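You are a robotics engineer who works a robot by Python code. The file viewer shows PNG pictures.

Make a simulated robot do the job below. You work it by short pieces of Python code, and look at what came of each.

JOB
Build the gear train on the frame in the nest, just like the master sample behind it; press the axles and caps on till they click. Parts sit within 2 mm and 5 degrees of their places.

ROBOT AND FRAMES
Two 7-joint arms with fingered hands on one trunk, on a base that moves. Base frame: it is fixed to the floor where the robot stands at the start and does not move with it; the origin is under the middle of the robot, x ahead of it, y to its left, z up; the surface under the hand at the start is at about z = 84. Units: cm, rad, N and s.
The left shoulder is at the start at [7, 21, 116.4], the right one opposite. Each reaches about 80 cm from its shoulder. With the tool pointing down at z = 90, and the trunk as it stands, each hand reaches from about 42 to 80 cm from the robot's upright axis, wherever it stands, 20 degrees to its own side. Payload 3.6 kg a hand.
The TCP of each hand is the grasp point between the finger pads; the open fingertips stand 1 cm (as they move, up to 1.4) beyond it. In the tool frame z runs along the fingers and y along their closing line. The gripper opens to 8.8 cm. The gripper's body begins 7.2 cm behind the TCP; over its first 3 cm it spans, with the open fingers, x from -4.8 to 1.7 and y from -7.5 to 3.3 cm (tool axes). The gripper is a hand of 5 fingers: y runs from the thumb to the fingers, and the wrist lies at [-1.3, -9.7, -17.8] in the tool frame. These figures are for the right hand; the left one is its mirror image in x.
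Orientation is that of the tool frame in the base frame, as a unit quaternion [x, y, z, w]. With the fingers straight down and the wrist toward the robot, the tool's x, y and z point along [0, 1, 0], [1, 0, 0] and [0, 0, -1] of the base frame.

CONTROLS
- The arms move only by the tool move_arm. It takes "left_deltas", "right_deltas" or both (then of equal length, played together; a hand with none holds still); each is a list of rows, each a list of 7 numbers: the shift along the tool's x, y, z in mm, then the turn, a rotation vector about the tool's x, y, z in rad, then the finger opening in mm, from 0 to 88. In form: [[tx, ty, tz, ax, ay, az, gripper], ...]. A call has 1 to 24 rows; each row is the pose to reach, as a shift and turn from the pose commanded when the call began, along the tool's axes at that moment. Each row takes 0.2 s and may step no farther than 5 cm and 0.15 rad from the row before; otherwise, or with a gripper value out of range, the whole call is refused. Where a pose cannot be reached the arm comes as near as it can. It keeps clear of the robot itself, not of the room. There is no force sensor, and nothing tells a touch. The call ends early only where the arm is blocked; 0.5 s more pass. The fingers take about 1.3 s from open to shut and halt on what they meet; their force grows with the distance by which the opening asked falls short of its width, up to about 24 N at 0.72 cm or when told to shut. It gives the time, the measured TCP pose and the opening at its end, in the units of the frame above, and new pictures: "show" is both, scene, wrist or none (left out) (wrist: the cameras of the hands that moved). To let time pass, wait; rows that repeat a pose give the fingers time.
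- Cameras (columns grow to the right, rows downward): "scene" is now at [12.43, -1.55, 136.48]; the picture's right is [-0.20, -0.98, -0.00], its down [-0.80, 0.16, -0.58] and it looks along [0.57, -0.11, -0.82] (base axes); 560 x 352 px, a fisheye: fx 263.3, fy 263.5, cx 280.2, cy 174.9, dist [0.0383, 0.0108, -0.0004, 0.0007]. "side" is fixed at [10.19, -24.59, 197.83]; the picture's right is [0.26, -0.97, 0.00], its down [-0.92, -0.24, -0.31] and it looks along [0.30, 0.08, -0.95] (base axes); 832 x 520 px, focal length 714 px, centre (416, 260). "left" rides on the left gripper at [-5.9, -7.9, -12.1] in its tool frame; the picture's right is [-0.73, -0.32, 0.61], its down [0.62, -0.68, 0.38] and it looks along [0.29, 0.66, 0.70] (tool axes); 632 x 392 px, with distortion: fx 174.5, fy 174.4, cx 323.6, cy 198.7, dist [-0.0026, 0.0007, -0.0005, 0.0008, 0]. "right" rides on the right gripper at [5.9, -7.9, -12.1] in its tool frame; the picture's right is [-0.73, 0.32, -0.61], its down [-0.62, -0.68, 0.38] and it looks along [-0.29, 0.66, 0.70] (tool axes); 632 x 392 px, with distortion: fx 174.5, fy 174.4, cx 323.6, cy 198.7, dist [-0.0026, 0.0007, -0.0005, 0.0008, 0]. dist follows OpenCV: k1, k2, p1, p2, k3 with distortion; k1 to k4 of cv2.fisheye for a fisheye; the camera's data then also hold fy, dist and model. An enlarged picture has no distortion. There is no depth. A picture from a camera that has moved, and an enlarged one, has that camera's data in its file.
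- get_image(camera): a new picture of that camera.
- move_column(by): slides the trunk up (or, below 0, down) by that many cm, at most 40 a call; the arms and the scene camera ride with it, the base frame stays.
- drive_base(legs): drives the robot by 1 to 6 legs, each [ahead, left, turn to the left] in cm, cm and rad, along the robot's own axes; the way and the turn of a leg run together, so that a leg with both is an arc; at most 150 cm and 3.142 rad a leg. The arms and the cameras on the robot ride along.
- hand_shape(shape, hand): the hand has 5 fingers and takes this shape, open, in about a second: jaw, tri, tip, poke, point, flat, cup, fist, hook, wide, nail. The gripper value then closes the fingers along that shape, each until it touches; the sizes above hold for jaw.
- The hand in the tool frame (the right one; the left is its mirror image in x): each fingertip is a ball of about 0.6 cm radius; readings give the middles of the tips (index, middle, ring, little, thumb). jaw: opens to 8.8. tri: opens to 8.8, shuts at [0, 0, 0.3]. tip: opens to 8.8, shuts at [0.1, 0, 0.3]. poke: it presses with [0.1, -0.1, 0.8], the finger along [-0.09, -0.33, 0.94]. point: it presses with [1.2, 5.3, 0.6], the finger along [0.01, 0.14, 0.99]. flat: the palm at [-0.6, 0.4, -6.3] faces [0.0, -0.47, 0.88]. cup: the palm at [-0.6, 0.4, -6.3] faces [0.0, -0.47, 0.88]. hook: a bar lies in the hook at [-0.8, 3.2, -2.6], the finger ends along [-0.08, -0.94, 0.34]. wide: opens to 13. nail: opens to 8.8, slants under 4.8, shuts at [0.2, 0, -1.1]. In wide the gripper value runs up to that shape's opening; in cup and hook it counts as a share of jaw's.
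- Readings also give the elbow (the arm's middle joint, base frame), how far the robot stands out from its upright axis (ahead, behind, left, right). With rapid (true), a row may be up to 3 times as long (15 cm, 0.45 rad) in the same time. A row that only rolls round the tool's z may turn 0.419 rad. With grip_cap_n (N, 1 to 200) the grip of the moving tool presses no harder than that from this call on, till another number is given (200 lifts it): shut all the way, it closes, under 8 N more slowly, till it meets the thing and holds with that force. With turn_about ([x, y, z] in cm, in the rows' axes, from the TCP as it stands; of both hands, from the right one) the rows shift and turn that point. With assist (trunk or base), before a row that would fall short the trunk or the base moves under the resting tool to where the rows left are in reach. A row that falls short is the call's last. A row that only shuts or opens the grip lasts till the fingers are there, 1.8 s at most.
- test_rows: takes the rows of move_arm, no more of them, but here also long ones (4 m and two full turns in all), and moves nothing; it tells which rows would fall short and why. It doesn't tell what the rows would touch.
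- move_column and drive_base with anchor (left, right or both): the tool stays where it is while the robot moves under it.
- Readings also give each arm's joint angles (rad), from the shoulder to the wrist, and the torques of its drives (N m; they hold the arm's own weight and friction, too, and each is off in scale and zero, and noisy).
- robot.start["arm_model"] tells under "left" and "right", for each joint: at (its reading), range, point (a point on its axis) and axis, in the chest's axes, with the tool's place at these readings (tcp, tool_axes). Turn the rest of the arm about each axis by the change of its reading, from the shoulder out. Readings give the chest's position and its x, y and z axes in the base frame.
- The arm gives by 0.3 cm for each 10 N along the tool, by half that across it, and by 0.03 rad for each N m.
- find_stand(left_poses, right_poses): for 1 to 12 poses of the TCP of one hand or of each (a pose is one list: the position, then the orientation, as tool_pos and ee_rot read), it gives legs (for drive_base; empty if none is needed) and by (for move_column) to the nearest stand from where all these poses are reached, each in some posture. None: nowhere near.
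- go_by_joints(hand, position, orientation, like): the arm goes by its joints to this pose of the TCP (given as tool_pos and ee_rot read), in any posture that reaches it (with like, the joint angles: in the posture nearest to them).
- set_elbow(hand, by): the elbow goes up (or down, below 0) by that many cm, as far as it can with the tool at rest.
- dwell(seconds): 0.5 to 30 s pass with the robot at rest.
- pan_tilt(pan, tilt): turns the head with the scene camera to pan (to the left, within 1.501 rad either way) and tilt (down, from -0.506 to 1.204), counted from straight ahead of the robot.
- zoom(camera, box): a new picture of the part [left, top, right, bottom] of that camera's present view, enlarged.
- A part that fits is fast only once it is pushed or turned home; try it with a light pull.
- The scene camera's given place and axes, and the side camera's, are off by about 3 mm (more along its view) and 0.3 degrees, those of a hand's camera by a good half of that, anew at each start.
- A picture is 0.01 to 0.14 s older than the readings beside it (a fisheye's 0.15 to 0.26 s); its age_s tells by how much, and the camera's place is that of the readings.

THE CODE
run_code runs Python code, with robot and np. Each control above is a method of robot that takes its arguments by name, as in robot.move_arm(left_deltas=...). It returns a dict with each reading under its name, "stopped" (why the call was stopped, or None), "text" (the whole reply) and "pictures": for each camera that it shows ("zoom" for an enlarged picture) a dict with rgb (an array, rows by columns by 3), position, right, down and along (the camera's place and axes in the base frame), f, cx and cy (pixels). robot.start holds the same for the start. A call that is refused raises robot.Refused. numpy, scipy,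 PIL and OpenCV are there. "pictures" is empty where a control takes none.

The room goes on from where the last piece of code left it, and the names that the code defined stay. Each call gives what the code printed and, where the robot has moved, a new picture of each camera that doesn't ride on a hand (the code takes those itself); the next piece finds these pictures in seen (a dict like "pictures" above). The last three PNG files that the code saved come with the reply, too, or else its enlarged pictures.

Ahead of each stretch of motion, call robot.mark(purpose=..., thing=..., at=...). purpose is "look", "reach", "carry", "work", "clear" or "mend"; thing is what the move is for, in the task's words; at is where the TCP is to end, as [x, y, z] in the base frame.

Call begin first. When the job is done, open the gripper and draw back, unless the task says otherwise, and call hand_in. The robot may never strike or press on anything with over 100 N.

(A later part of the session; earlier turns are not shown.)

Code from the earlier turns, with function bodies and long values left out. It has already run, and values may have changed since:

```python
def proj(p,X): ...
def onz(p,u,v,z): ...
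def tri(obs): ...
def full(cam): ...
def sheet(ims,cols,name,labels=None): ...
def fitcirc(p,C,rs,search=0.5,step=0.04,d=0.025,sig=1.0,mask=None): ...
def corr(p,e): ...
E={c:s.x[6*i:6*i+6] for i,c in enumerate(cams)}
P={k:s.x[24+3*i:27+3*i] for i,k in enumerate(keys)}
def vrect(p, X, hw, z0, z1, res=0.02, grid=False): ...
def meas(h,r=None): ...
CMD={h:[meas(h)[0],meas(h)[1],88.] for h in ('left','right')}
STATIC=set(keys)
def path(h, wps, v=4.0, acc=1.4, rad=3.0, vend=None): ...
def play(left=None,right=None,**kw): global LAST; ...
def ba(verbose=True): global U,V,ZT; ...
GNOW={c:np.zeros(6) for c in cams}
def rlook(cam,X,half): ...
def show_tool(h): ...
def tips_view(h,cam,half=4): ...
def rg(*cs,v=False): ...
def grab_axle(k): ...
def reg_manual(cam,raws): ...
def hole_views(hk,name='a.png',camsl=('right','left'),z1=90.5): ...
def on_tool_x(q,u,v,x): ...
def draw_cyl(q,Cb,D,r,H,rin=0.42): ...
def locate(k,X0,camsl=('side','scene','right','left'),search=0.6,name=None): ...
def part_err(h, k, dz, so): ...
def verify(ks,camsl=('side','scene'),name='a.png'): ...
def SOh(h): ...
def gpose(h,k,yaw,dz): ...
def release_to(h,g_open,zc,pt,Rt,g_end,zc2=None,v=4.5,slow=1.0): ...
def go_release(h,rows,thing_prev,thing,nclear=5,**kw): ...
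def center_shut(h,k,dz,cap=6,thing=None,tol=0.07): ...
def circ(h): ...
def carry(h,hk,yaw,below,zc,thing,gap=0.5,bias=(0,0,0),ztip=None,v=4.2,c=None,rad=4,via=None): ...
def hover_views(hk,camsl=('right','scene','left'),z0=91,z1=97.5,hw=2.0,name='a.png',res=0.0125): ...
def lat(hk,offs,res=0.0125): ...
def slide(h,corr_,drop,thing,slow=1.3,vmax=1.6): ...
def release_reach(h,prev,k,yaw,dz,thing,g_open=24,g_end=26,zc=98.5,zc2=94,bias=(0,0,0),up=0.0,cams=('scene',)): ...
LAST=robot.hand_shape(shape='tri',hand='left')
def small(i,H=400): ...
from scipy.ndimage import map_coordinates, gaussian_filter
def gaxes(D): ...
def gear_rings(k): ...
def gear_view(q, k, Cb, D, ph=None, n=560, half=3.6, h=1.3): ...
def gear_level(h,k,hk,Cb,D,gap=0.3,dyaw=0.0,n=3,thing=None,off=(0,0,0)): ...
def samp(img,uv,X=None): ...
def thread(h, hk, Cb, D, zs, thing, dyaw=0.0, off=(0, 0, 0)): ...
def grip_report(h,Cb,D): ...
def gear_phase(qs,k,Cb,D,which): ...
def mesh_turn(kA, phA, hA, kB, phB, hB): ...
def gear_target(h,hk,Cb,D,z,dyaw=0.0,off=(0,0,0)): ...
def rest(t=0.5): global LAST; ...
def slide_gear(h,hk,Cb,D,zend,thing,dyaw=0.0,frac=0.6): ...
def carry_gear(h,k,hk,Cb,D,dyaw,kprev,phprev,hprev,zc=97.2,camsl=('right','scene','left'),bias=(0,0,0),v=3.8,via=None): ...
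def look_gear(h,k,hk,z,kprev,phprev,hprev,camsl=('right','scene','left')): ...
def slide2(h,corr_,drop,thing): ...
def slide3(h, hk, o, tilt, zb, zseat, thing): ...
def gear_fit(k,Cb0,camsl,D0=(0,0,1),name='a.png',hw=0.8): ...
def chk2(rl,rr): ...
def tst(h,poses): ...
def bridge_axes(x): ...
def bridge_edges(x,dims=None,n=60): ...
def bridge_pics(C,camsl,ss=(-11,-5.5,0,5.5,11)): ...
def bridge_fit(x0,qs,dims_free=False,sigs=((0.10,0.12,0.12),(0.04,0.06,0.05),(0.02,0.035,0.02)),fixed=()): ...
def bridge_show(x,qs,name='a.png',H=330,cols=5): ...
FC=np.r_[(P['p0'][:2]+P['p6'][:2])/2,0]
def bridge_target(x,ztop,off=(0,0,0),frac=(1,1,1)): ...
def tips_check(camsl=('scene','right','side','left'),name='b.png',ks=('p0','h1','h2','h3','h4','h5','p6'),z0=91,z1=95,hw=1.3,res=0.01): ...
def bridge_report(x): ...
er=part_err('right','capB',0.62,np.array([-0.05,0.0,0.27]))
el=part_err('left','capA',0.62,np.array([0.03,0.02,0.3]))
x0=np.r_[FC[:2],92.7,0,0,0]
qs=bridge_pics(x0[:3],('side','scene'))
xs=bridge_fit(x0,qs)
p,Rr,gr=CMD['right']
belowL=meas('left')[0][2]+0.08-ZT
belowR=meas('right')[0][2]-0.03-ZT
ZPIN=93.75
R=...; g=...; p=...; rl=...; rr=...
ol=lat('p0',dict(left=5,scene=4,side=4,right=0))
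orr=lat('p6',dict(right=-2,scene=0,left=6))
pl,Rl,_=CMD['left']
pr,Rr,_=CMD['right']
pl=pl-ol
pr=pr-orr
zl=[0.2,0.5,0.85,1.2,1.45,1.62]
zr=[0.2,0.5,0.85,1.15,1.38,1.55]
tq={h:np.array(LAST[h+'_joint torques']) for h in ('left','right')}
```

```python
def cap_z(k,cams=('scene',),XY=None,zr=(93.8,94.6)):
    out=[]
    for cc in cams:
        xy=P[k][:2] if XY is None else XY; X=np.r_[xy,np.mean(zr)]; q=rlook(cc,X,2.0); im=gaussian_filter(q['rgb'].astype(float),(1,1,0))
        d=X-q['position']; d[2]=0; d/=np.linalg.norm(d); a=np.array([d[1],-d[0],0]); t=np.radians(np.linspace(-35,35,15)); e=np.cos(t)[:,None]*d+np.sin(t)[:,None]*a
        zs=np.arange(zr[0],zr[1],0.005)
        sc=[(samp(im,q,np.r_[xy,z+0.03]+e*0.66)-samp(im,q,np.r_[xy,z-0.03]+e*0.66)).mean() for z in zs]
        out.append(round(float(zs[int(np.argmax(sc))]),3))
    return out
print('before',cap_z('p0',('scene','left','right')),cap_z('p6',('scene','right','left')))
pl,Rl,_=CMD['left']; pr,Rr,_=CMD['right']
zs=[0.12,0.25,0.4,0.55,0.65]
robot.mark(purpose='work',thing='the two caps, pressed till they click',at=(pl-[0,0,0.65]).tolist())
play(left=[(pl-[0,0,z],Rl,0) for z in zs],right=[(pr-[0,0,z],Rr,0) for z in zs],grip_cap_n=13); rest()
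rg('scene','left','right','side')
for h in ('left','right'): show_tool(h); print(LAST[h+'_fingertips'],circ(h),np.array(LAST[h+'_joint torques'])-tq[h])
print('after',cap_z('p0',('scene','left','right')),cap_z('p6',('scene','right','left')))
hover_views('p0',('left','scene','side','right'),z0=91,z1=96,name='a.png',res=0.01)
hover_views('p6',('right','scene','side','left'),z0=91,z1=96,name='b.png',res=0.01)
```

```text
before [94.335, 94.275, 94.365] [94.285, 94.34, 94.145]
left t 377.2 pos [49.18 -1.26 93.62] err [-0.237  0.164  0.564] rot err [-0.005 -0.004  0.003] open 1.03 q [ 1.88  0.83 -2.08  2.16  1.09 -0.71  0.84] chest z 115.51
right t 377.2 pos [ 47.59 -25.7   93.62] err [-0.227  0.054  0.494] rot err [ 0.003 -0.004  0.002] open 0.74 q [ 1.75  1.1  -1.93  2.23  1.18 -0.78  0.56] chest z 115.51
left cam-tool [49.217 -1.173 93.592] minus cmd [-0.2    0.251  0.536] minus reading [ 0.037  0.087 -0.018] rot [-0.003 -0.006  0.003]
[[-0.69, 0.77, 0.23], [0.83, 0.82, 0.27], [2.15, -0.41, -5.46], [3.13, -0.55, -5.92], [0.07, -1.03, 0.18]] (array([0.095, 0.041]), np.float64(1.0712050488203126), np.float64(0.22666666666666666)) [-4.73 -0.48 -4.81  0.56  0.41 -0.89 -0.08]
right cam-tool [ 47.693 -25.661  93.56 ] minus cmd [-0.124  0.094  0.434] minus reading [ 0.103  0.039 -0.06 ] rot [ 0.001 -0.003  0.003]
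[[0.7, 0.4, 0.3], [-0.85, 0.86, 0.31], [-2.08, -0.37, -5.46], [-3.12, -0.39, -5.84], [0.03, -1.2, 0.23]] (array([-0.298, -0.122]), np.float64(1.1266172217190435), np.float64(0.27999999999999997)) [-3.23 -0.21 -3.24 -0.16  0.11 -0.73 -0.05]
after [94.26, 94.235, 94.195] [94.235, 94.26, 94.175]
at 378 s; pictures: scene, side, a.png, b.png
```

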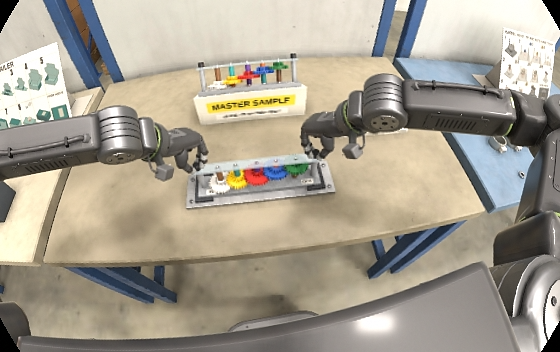

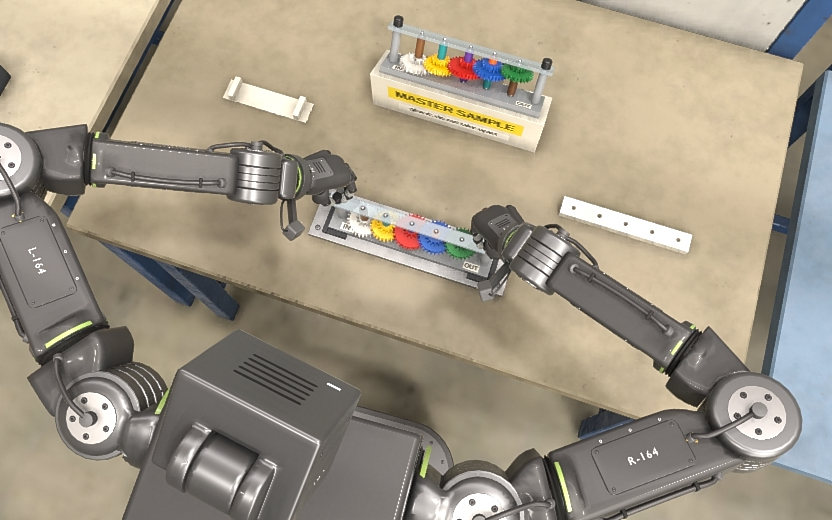

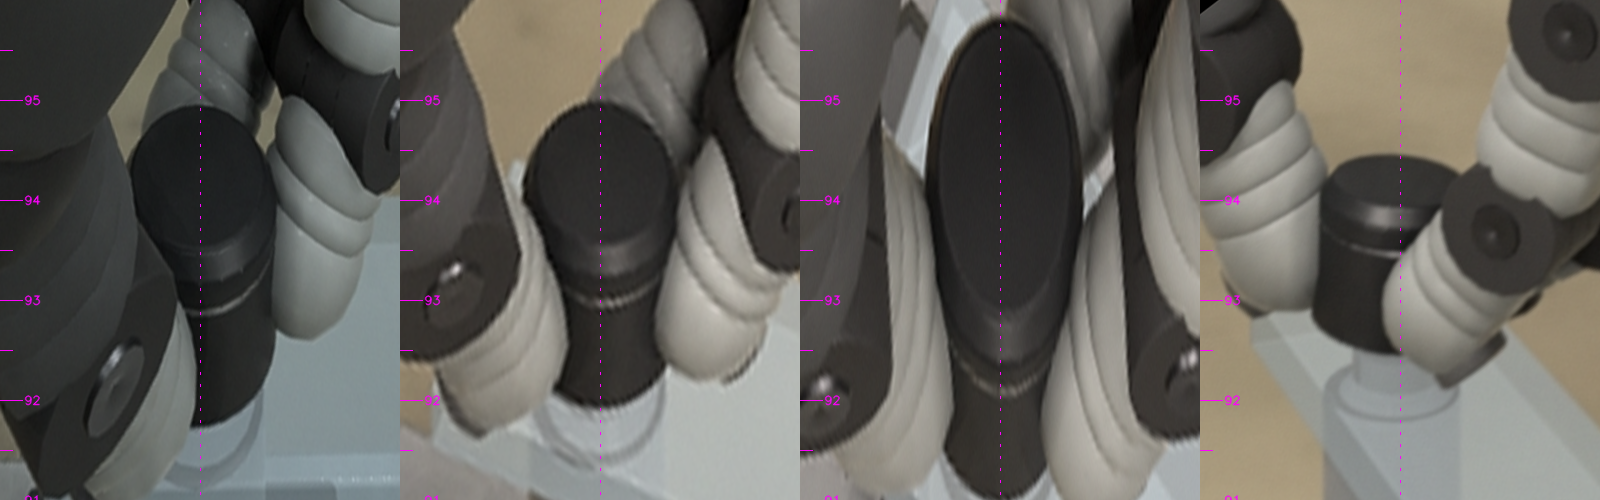

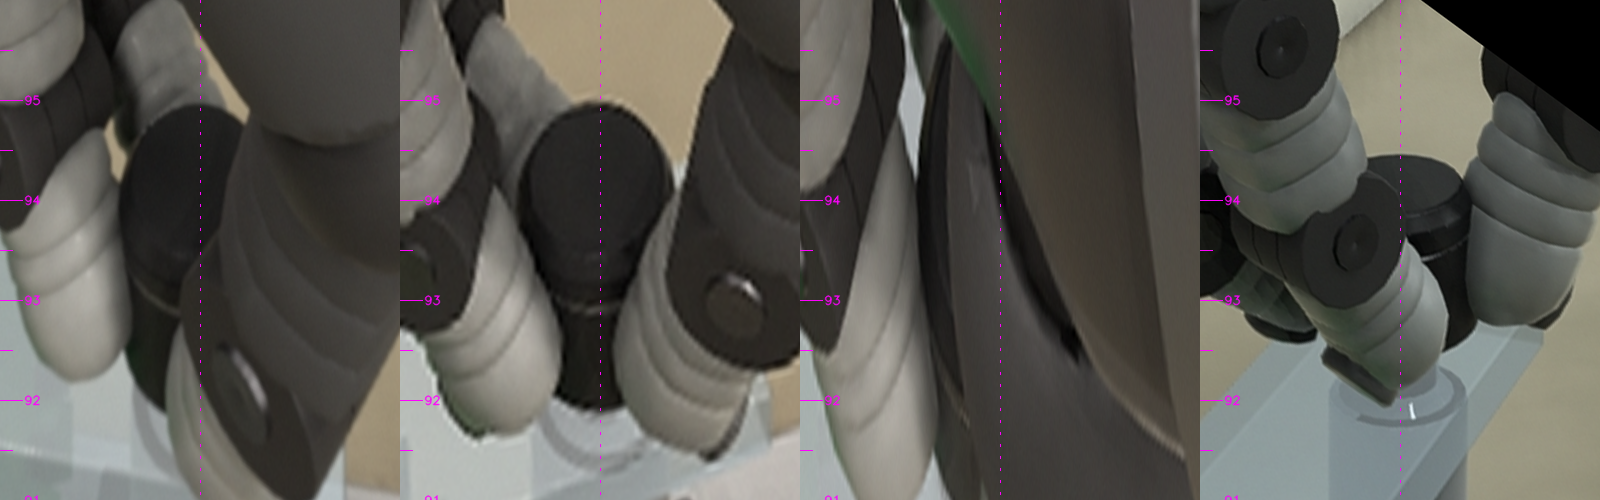

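```python
b=corr(full('side'),E['side']+GNOW['side']); bs=corr(full('scene'),E['scene']+GNOW['scene'])
M={}
for k,uvs,uvc in (('m0',(398.5,19),(202,64.5)),('m6',(547.5,62),(293,54.5))):
    X=onz(b,*uvs,100.5); X=tri([(b,*uvs),(bs,*uvc)]); print(k,X); X=X[0]; obs=[]
    for it in range(2):
        obs=[]
        for cc in ('side','scene'):
            q=rlook(cc,X,2.5); Cc,sc=fitcirc(q,X,[0.66],search=0.6 if it==0 else 0.2,step=0.04,d=0.03); obs.append((q,*proj(q,Cc)))
        X,res=tri(obs); print(X,res)
    M[k]=X
ims=[];lab=[]
for k in ('m0','m6'):
    for cc in ('scene','left','right'):
        X=M[k]-[0,0,1]
        try: ims.append(vrect(rlook(cc,X,2.8),X,2.0,M[k][2]-3.4,M[k][2]+1.1,0.01,True)); lab.append(k+cc)
        except Exception as e: print(e)
sheet(ims,3,'a.png',lab)
```

```text
m0 (array([79.634, -3.135, 99.335]), array([0.174, 0.174]))
[79.289 -3.133 99.911] [0.144 0.144]
[79.338 -2.96  99.858] [0.02 0.02]
m6 (array([ 77.648, -27.851,  99.914]), array([0.05, 0.05]))
[ 77.918 -27.887  99.732] [0.131 0.131]
[ 77.802 -27.748  99.843] [0.021 0.021]
at 378 s; pictures: a.png
```

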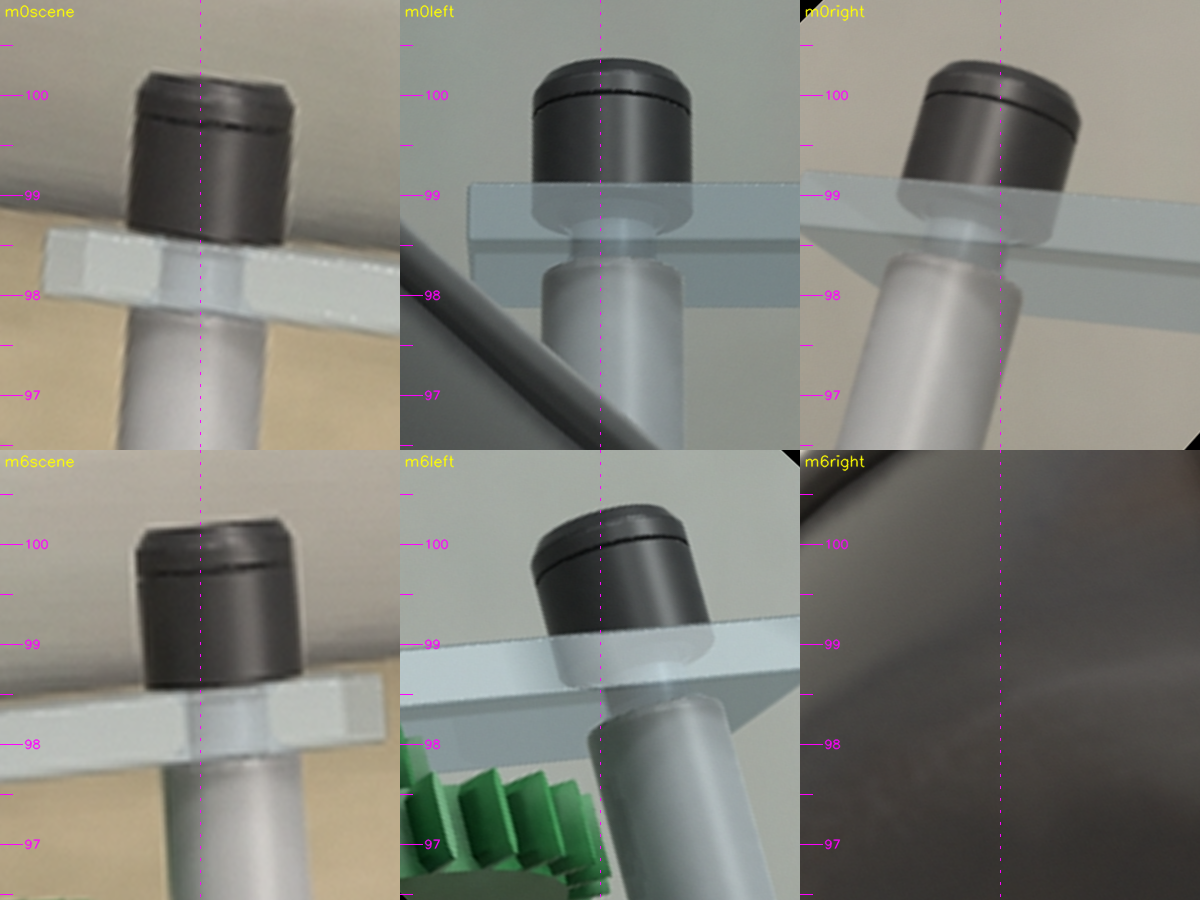

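```python
OFFH=dict(left=np.array([-0.10,0.28,0.0]),right=np.array([-0.04,0.02,0.03]))
TI=dict(left=np.array([-0.72,1.96,0.33]),right=np.array([0.70,1.96,0.33]))
rows={}; first={}
for h,k in (('left','p0'),('right','p6')):
    p,R,g=CMD[h]; p1=p+[0,0,0.6]
    first[h]=[(p1,R,0),(p1,R,27)]
    hov=np.r_[P[k][:2],94.25+0.55+0.35]-R@TI[h]-OFFH[h]
    keep=list(CMD[h]); CMD[h]=[p1,R,27]
    rows[h]=path(h,[(np.r_[p1[:2],hov[2]+0.25],R,27),(hov,R,27)],v=1.4,acc=0.7,rad=0.8); CMD[h]=keep
print(len(rows['left']),len(rows['right']),np.array([r[0] for r in rows['left']]).round(2))
if chk2(first['left']+rows['left'],first['right']+rows['right']):
    robot.mark(purpose='clear',thing='the two caps',at=first['left'][-1][0].tolist())
    play(left=first['left'],right=first['right'])
    robot.mark(purpose='reach',thing='tops of the two caps',at=rows['left'][-1][0].tolist())
    play(left=rows['left'],right=rows['right']); rest()
rg('scene','left','right','side',v=True)
for h,k in (('left','p0'),('right','p6')):
    p,R=show_tool(h); print('index minus cap top',p+R@np.array(LAST[h+'_fingertips'][0])-np.r_[P[k][:2],94.25])
print('caps',cap_z('p0',('scene','left','right')),cap_z('p6',('scene','right','left')))
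hover_views('p0',('left','scene','side','right'),z0=91,z1=96.5,name='a.png',res=0.01)
hover_views('p6',('right','scene','side','left'),z0=91,z1=96.5,name='b.png',res=0.01)
```

```text
5 5 [[49.42 -1.42 93.99]
 [49.42 -1.42 94.92]
 [49.02 -0.72 95.63]
 [48.57  0.09 95.52]
 [48.4   0.38 95.48]]
left t 380.4 pos [49.23 -1.21 93.65] err [-0.187  0.214 -0.006] rot err [-0.004  0.     0.003] open 2.81 q [ 1.89  0.84 -2.08  2.17  1.1  -0.72  0.84] chest z 115.5
right t 380.4 pos [ 47.75 -25.7   93.78] err [-0.067  0.054  0.054] rot err [ 0.001 -0.003  0.002] open 2.8 q [ 1.76  1.1  -1.92  2.24  1.19 -0.79  0.56] chest z 115.5
left t 382.6 pos [48.24  0.44 95.48] err [-0.164  0.065  0.   ] rot err [-0.004  0.     0.003] open 2.75 q [ 1.98  0.91 -2.11  2.22  1.18 -0.72  0.77] chest z 115.18
right t 382.6 pos [ 46.79 -27.82  95.38] err [ 0.022 -0.024 -0.07 ] rot err [ 0.001 -0.003  0.002] open 2.8 q [ 1.83  1.19 -1.93  2.28  1.29 -0.82  0.46] chest z 115.18
scene reg ['b1', 'b2', 'b3', 'b4'] G world [-0.023 -0.014  0.028] [ 0.009  0.017 -0.014] max 0.051
left reg ['b2'] G world [-0.116 -0.102 -0.078] [-0.039  0.032 -0.014] max 0.012
right reg ['b4'] G world [0.081 0.031 0.036] [ 0.021 -0.05   0.007] max 0.013
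side reg ['b2'] G world [-0.  0.  0.] [0. 0. 0.] max 0.012
left cam-tool [48.189  0.64  95.498] minus cmd [-0.215  0.264  0.018] minus reading [-0.061  0.2    0.018] rot [-0.001 -0.001  0.002]
index minus cap top [-0.072 -0.076  0.78 ]
right cam-tool [ 46.742 -27.861  95.376] minus cmd [-0.026 -0.065 -0.074] minus reading [-0.048 -0.031  0.026] rot [0.002 0.001 0.   ]
index minus cap top [ 0.06  -0.016  0.828]
caps [93.8, 94.53, 94.32] [93.8, 93.8, 94.265]
at 383 s; pictures: scene, side, a.png, b.png
```

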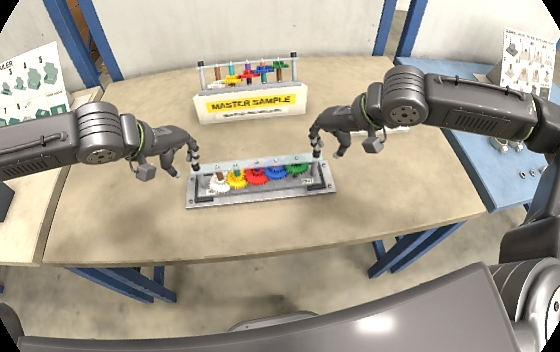

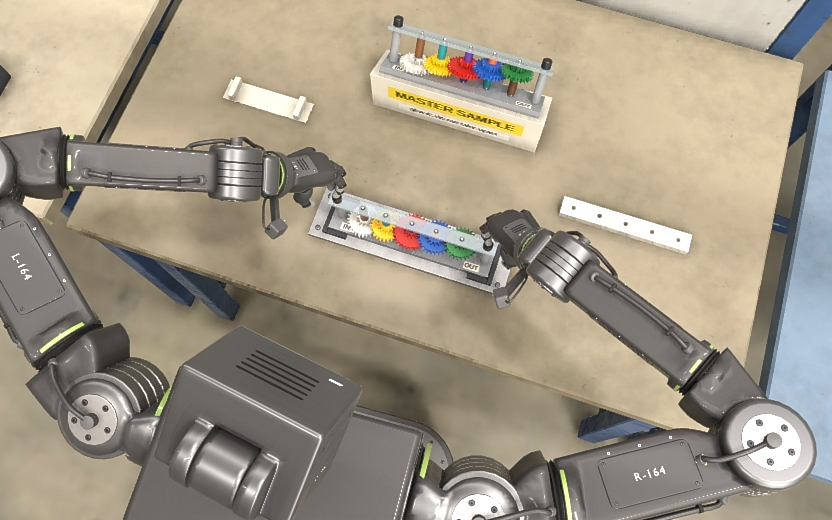

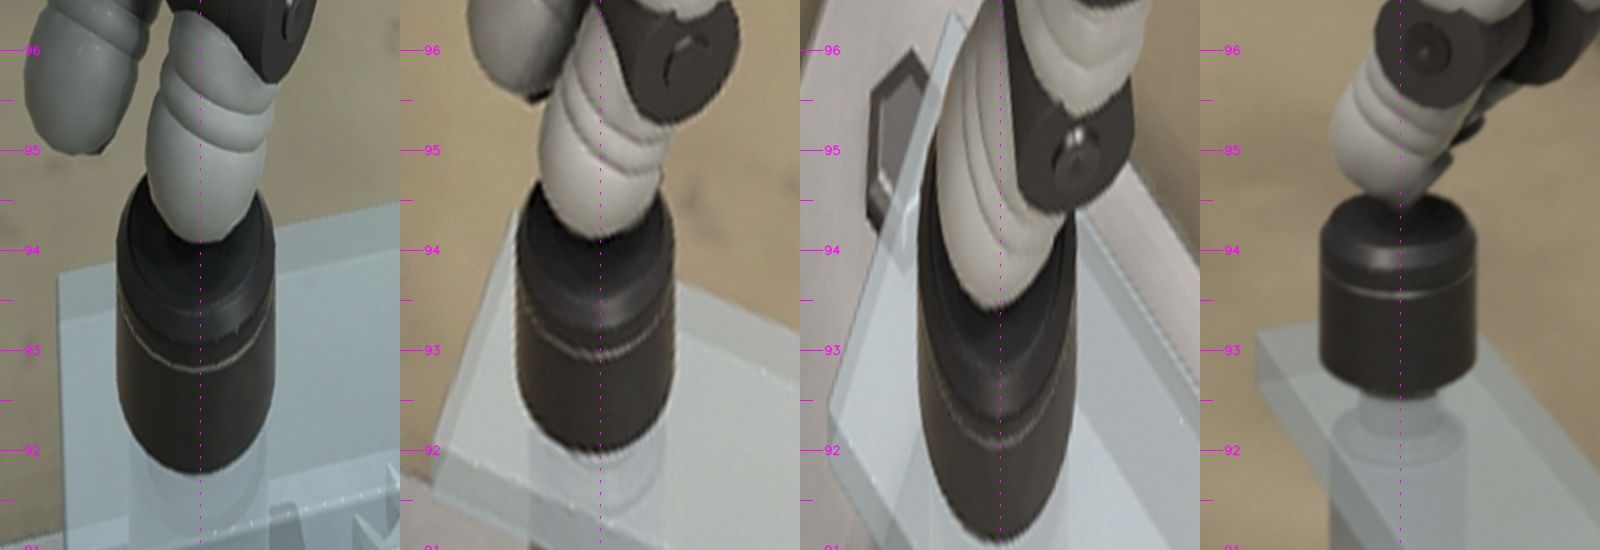

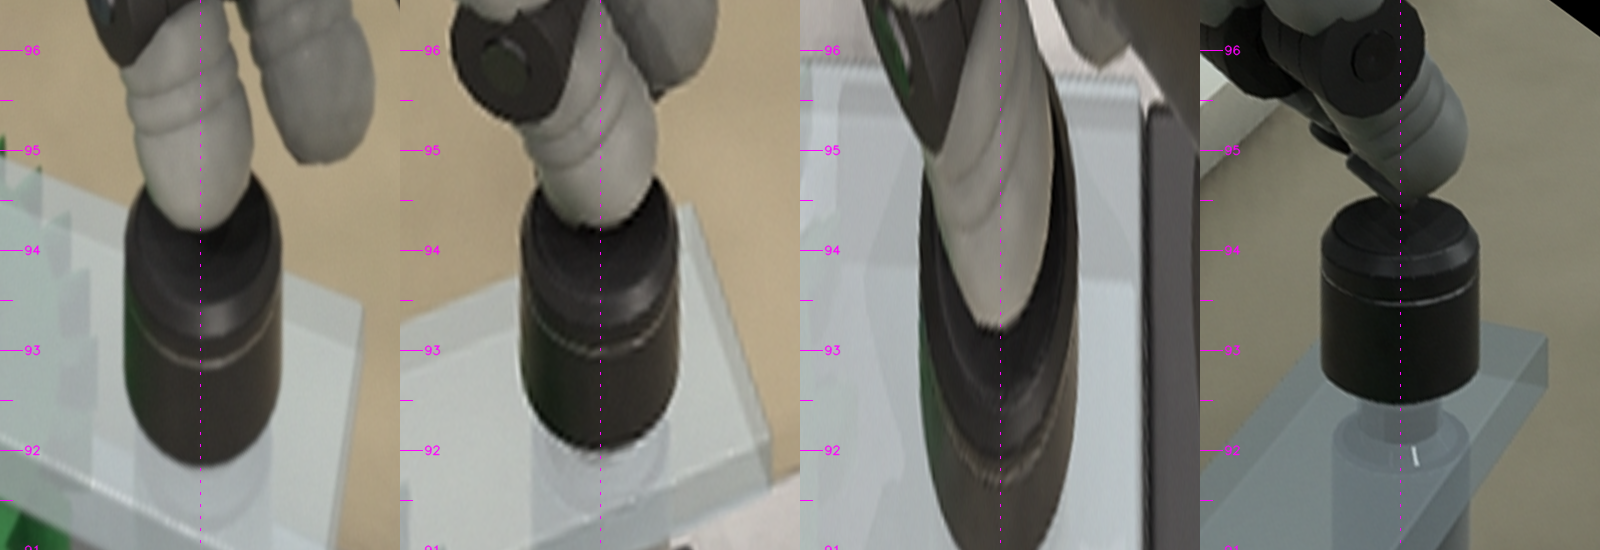

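```python
pl,Rl,_=CMD['left']; pr,Rr,_=CMD['right']
zs=[0.15,0.35,0.55,0.75,0.95,1.02]
robot.mark(purpose='work',thing='the two caps, pressed till they click',at=(pl-[0,0,zs[-1]]).tolist())
tq={h:np.array(LAST[h+'_joint torques']) for h in ('left','right')}
play(left=[(pl+[0.05,0,-z],Rl,27) for z in zs],right=[(pr+[0.04,0,-z],Rr,27) for z in zs]); rest()
rg('scene','left','right','side')
for h,k in (('left','p0'),('right','p6')):
    p,R=show_tool(h); print('index',p+R@np.array(LAST[h+'_fingertips'][0])-np.r_[P[k][:2],0],np.array(LAST[h+'_joint torques'])-tq[h])
hover_views('p0',('left','scene','side','right'),z0=91,z1=96.5,name='a.png',res=0.01)
hover_views('p6',('right','scene','side','left'),z0=91,z1=96.5,name='b.png',res=0.01)
```

```text
left t 384.4 pos [48.17  0.49 95.  ] err [-0.284  0.115  0.54 ] rot err [-0.012 -0.012  0.003] open 2.86 q [ 1.96  0.91 -2.11  2.22  1.15 -0.7   0.78] chest z 115.24
right t 384.4 pos [ 46.73 -27.69  94.98] err [-0.078  0.106  0.55 ] rot err [ 0.011 -0.009 -0.003] open 2.72 q [ 1.81  1.19 -1.94  2.27  1.26 -0.79  0.47] chest z 115.24
left cam-tool [48.271  0.591 95.002] minus cmd [-0.183  0.216  0.542] minus reading [ 0.091  0.141 -0.018] rot [-0.013 -0.012  0.002]
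index [-0.085 -0.054 94.826] [-5.03  0.43 -5.61  0.34  0.55 -1.73 -0.3 ]
right cam-tool [ 46.765 -27.775  94.972] minus cmd [-0.042  0.021  0.542] minus reading [ 0.015 -0.085  0.002] rot [ 0.011 -0.01   0.001]
index [ 0.009 -0.037 94.73 ] [-6.12 -0.19 -5.38 -0.01  0.24 -1.76 -0.19]
at 385 s; pictures: scene, side, a.png, b.png
```

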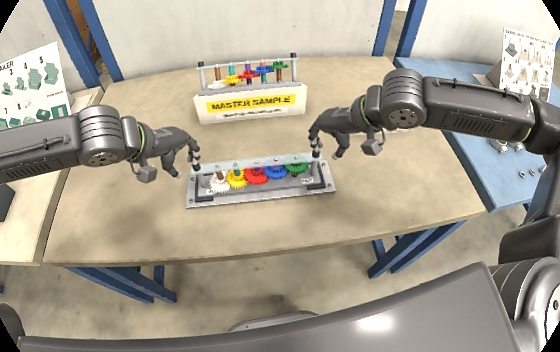

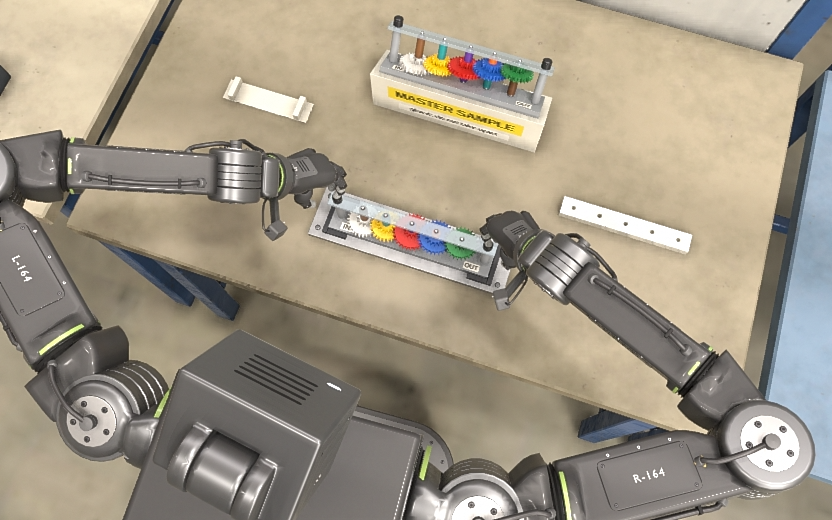

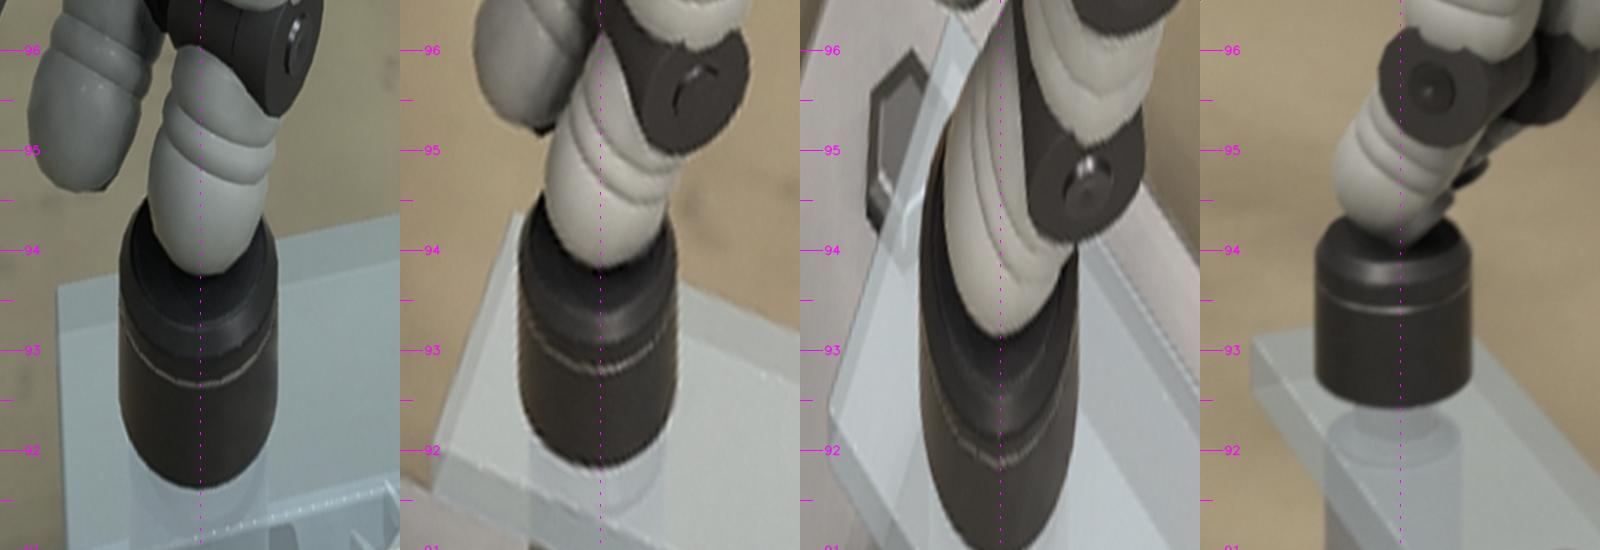

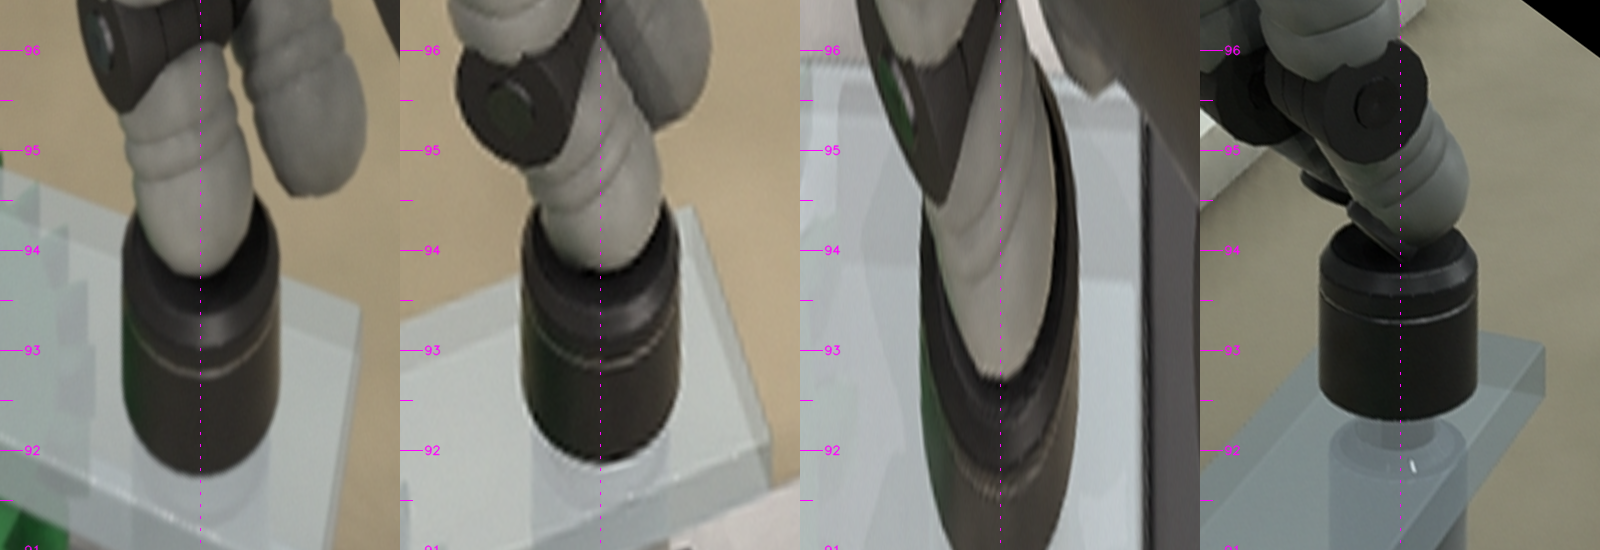

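```python
OFFH=dict(left=np.array([-0.17,0.25,0.0]),right=np.array([-0.04,0.0,0.0]))
rows={}
for h,k in (('left','p0'),('right','p6')):
    p,R,g=CMD[h]; gp=np.r_[P[k][:2],93.85]-R@np.array([0.03 if h=='left' else -0.06,0,0])-OFFH[h]
    rows[h]=path(h,[(np.r_[p[:2],95.55],R,27),(np.r_[gp[:2],95.45],R,26),(gp,R,25)],v=1.3,acc=0.7,rad=0.6)
print(np.array([r[0] for r in rows['left']]).round(2))
robot.mark(purpose='reach',thing='the two caps, for a light pull',at=rows['left'][-1][0].tolist())
if chk2(rows['left'],rows['right']): play(left=rows['left'],right=rows['right']); rest()
rg('scene','left','right','side')
for h,k in (('left','p0'),('right','p6')):
    p,R=show_tool(h); print('cap axis in tool',R.T@(np.r_[P[k][:2],93.5]-p),LAST[h+'_fingertips'])
print('caps',cap_z('p0',('scene','left','right')),cap_z('p6',('scene','right','left')))
hover_views('p0',('left','scene','side','right'),z0=91,z1=96.5,name='a.png',res=0.01)
hover_views('p6',('right','scene','side','left'),z0=91,z1=96.5,name='b.png',res=0.01)
```

```text
[[48.45  0.38 94.74]
 [48.54  0.21 95.47]
 [49.05 -0.76 95.49]
 [49.43 -1.46 94.93]
 [49.43 -1.46 94.13]
 [49.43 -1.46 93.85]]
left t 386.7 pos [49.33 -1.27 93.54] err [-0.099  0.194 -0.31 ] rot err [-0.004  0.     0.003] open 2.43 q [ 1.9   0.84 -2.09  2.17  1.12 -0.71  0.83] chest z 115.21
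right t 386.7 pos [ 47.68 -25.9   93.76] err [-0.036 -0.001 -0.09 ] rot err [0.    0.    0.002] open 2.58 q [ 1.77  1.11 -1.93  2.24  1.2  -0.79  0.55] chest z 115.21
left cam-tool [49.294 -1.147 93.682] minus cmd [-0.135  0.316 -0.168] minus reading [-0.026  0.143  0.172] rot [-0.001 -0.003  0.002]
cap axis in tool [-0.043  0.018  0.182] [[-0.87, 1.91, 0.32], [0.8, 1.94, 0.4], [2.12, -0.5, -4.75], [3.13, -0.69, -5.17], [-0.01, -1.94, 0.25]]
right cam-tool [ 47.697 -25.971  93.721] minus cmd [-0.019 -0.072 -0.129] minus reading [ 0.017 -0.071 -0.089] rot [-0.    -0.     0.002]
cap axis in tool [0.008 0.033 0.221] [[0.68, 1.82, 0.32], [-0.68, 1.79, 0.31], [-2.1, -0.62, -4.74], [-3.13, -0.72, -5.21], [0.0, -1.85, 0.2]]
caps [94.16, 94.05, 94.095] [94.2, 94.155, 94.02]
at 387 s; pictures: scene, side, a.png, b.png
```

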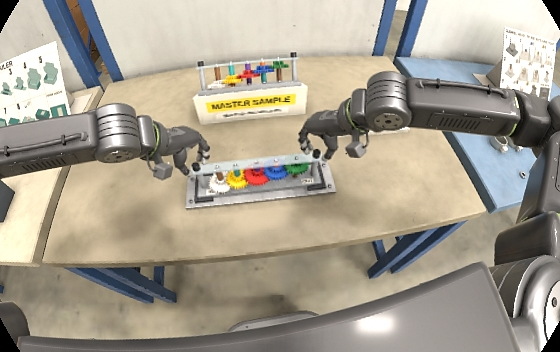

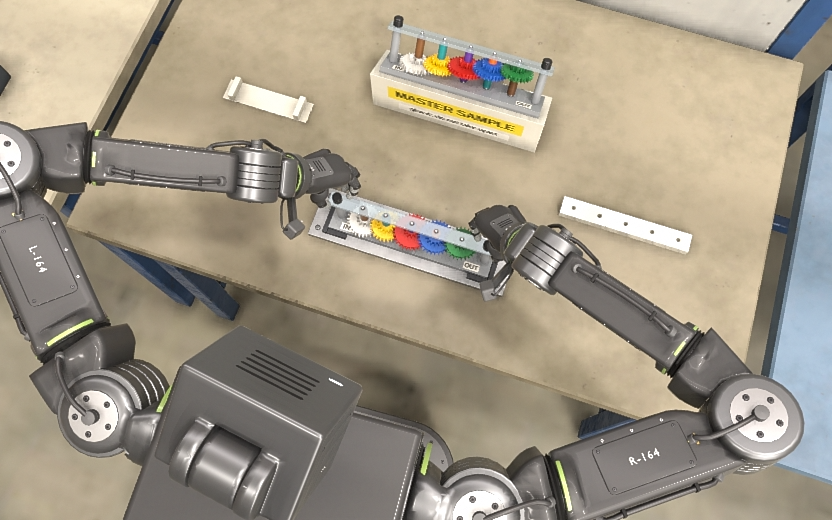

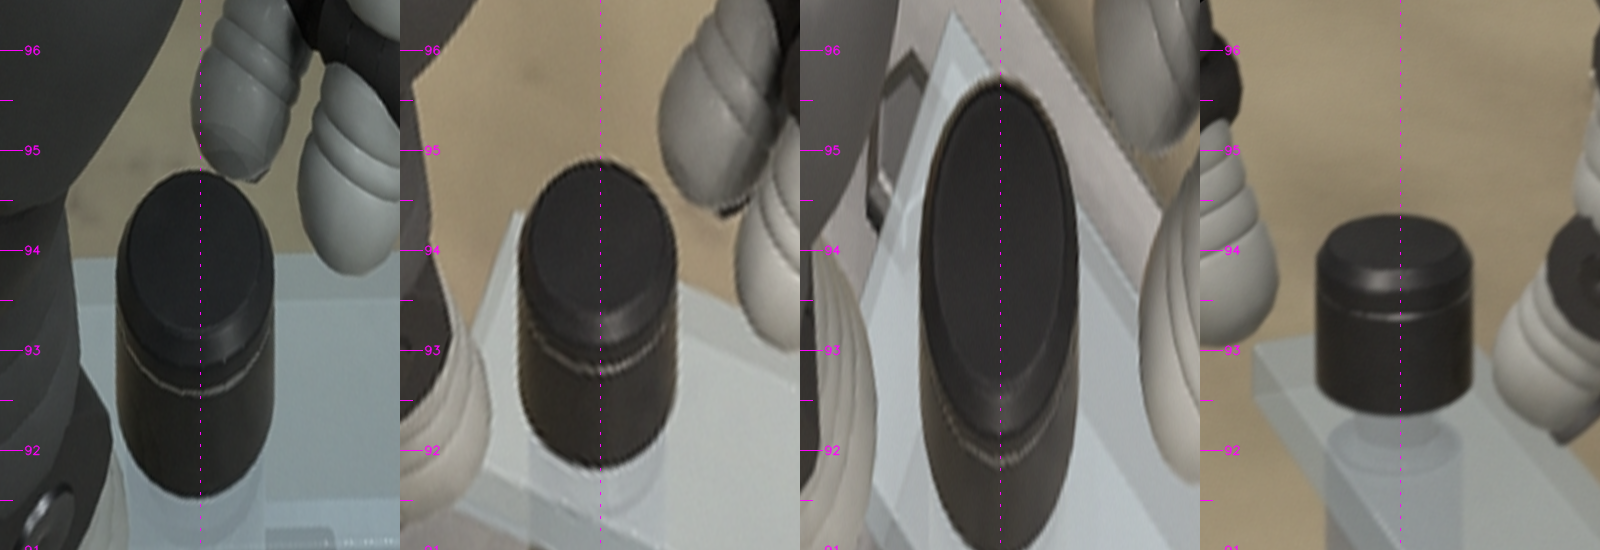

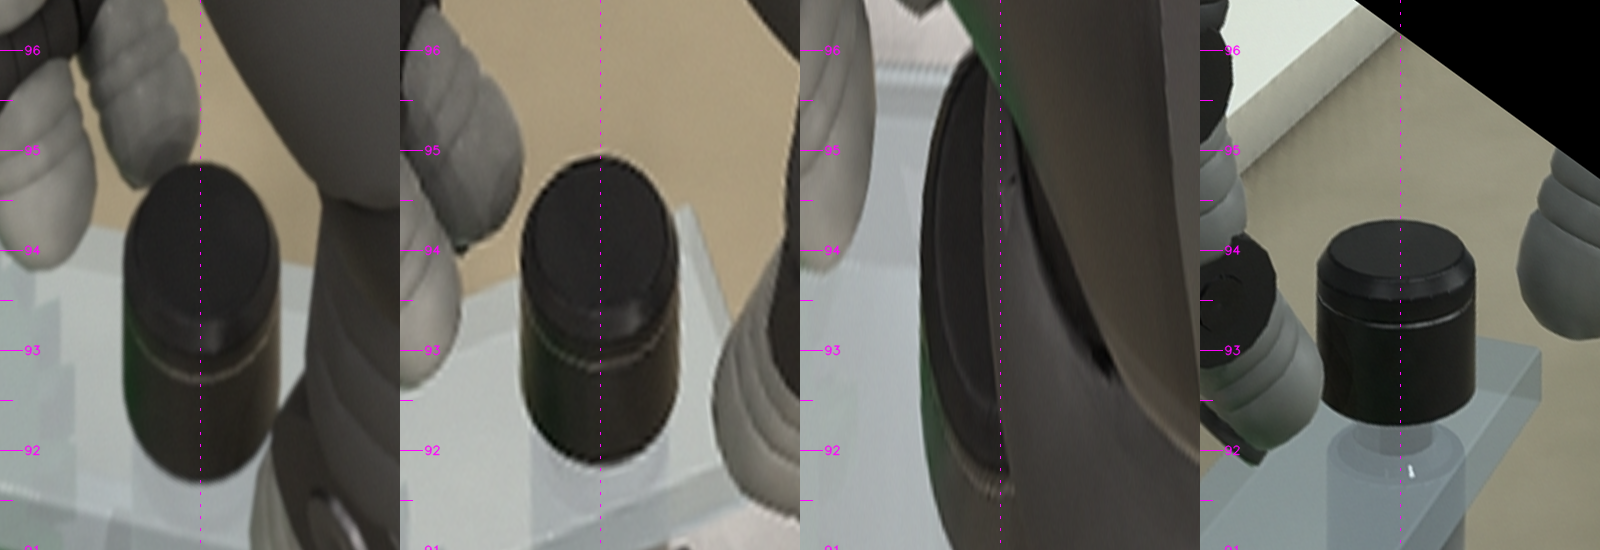

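```python
pl,Rl,_=CMD['left']; pr,Rr,_=CMD['right']
robot.mark(purpose='work',thing='the two caps, light pull check',at=(pl+[0,0,0.35]).tolist())
play(left=[(pl,Rl,0)],right=[(pr,Rr,0)],grip_cap_n=4)
print(circ('left'),circ('right'))
play(left=[(pl+[0,0,z],Rl,0) for z in (0.12,0.25,0.35)],right=[(pr+[0,0,z],Rr,0) for z in (0.12,0.25,0.35)]); rest()
rg('scene','left','right','side')
for h in ('left','right'): show_tool(h); print(circ(h))
print('caps',cap_z('p0',('scene','left','right'),zr=(93.8,94.8)),cap_z('p6',('scene','right','left'),zr=(93.8,94.8)))
hover_views('p0',('left','scene','side','right'),z0=91,z1=96.5,name='a.png',res=0.01)
hover_views('p6',('right','scene','side','left'),z0=91,z1=96.5,name='b.png',res=0.01)
```

```text
left t 388.9 pos [49.2  -1.2  93.69] err [-0.229  0.264 -0.16 ] rot err [-0.004  0.     0.003] open 0.49 q [ 1.9   0.84 -2.09  2.17  1.11 -0.71  0.83] chest z 115.21
right t 388.9 pos [ 47.71 -25.87  93.8 ] err [-0.006  0.029 -0.05 ] rot err [ 0.001 -0.003  0.002] open 0.99 q [ 1.77  1.11 -1.92  2.24  1.2  -0.79  0.55] chest z 115.21
(array([-0.06 ,  0.139]), np.float64(1.1896479405352158), np.float64(0.36333333333333334)) (array([-0.041, -0.137]), np.float64(1.2784475364628962), np.float64(0.3466666666666667))
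left t 390.1 pos [49.28 -1.14 93.84] err [-0.149  0.324 -0.36 ] rot err [-0.003  0.001  0.003] open 0.6 q [ 1.91  0.84 -2.09  2.17  1.12 -0.72  0.83] chest z 115.3
right t 390.1 pos [ 47.76 -25.97  94.04] err [ 0.044 -0.071 -0.16 ] rot err [ 0.002 -0.001  0.002] open 0.79 q [ 1.77  1.11 -1.92  2.24  1.21 -0.8   0.54] chest z 115.3
left cam-tool [49.302 -1.115 94.075] minus cmd [-0.127  0.348 -0.125] minus reading [0.022 0.035 0.235] rot [-0.    -0.002  0.002]
(array([-0.06 ,  0.139]), np.float64(1.1896479405352158), np.float64(0.36333333333333334))
right cam-tool [ 47.677 -25.955  94.061] minus cmd [-0.038 -0.056 -0.139] minus reading [-0.073  0.015  0.021] rot [0.002 0.001 0.001]
(array([-0.116,  0.041]), np.float64(1.191532586693103), np.float64(0.35333333333333333))
caps [94.48, 94.495, 94.445] [94.335, 94.295, 94.26]
at 391 s; pictures: scene, side, a.png, b.png
```

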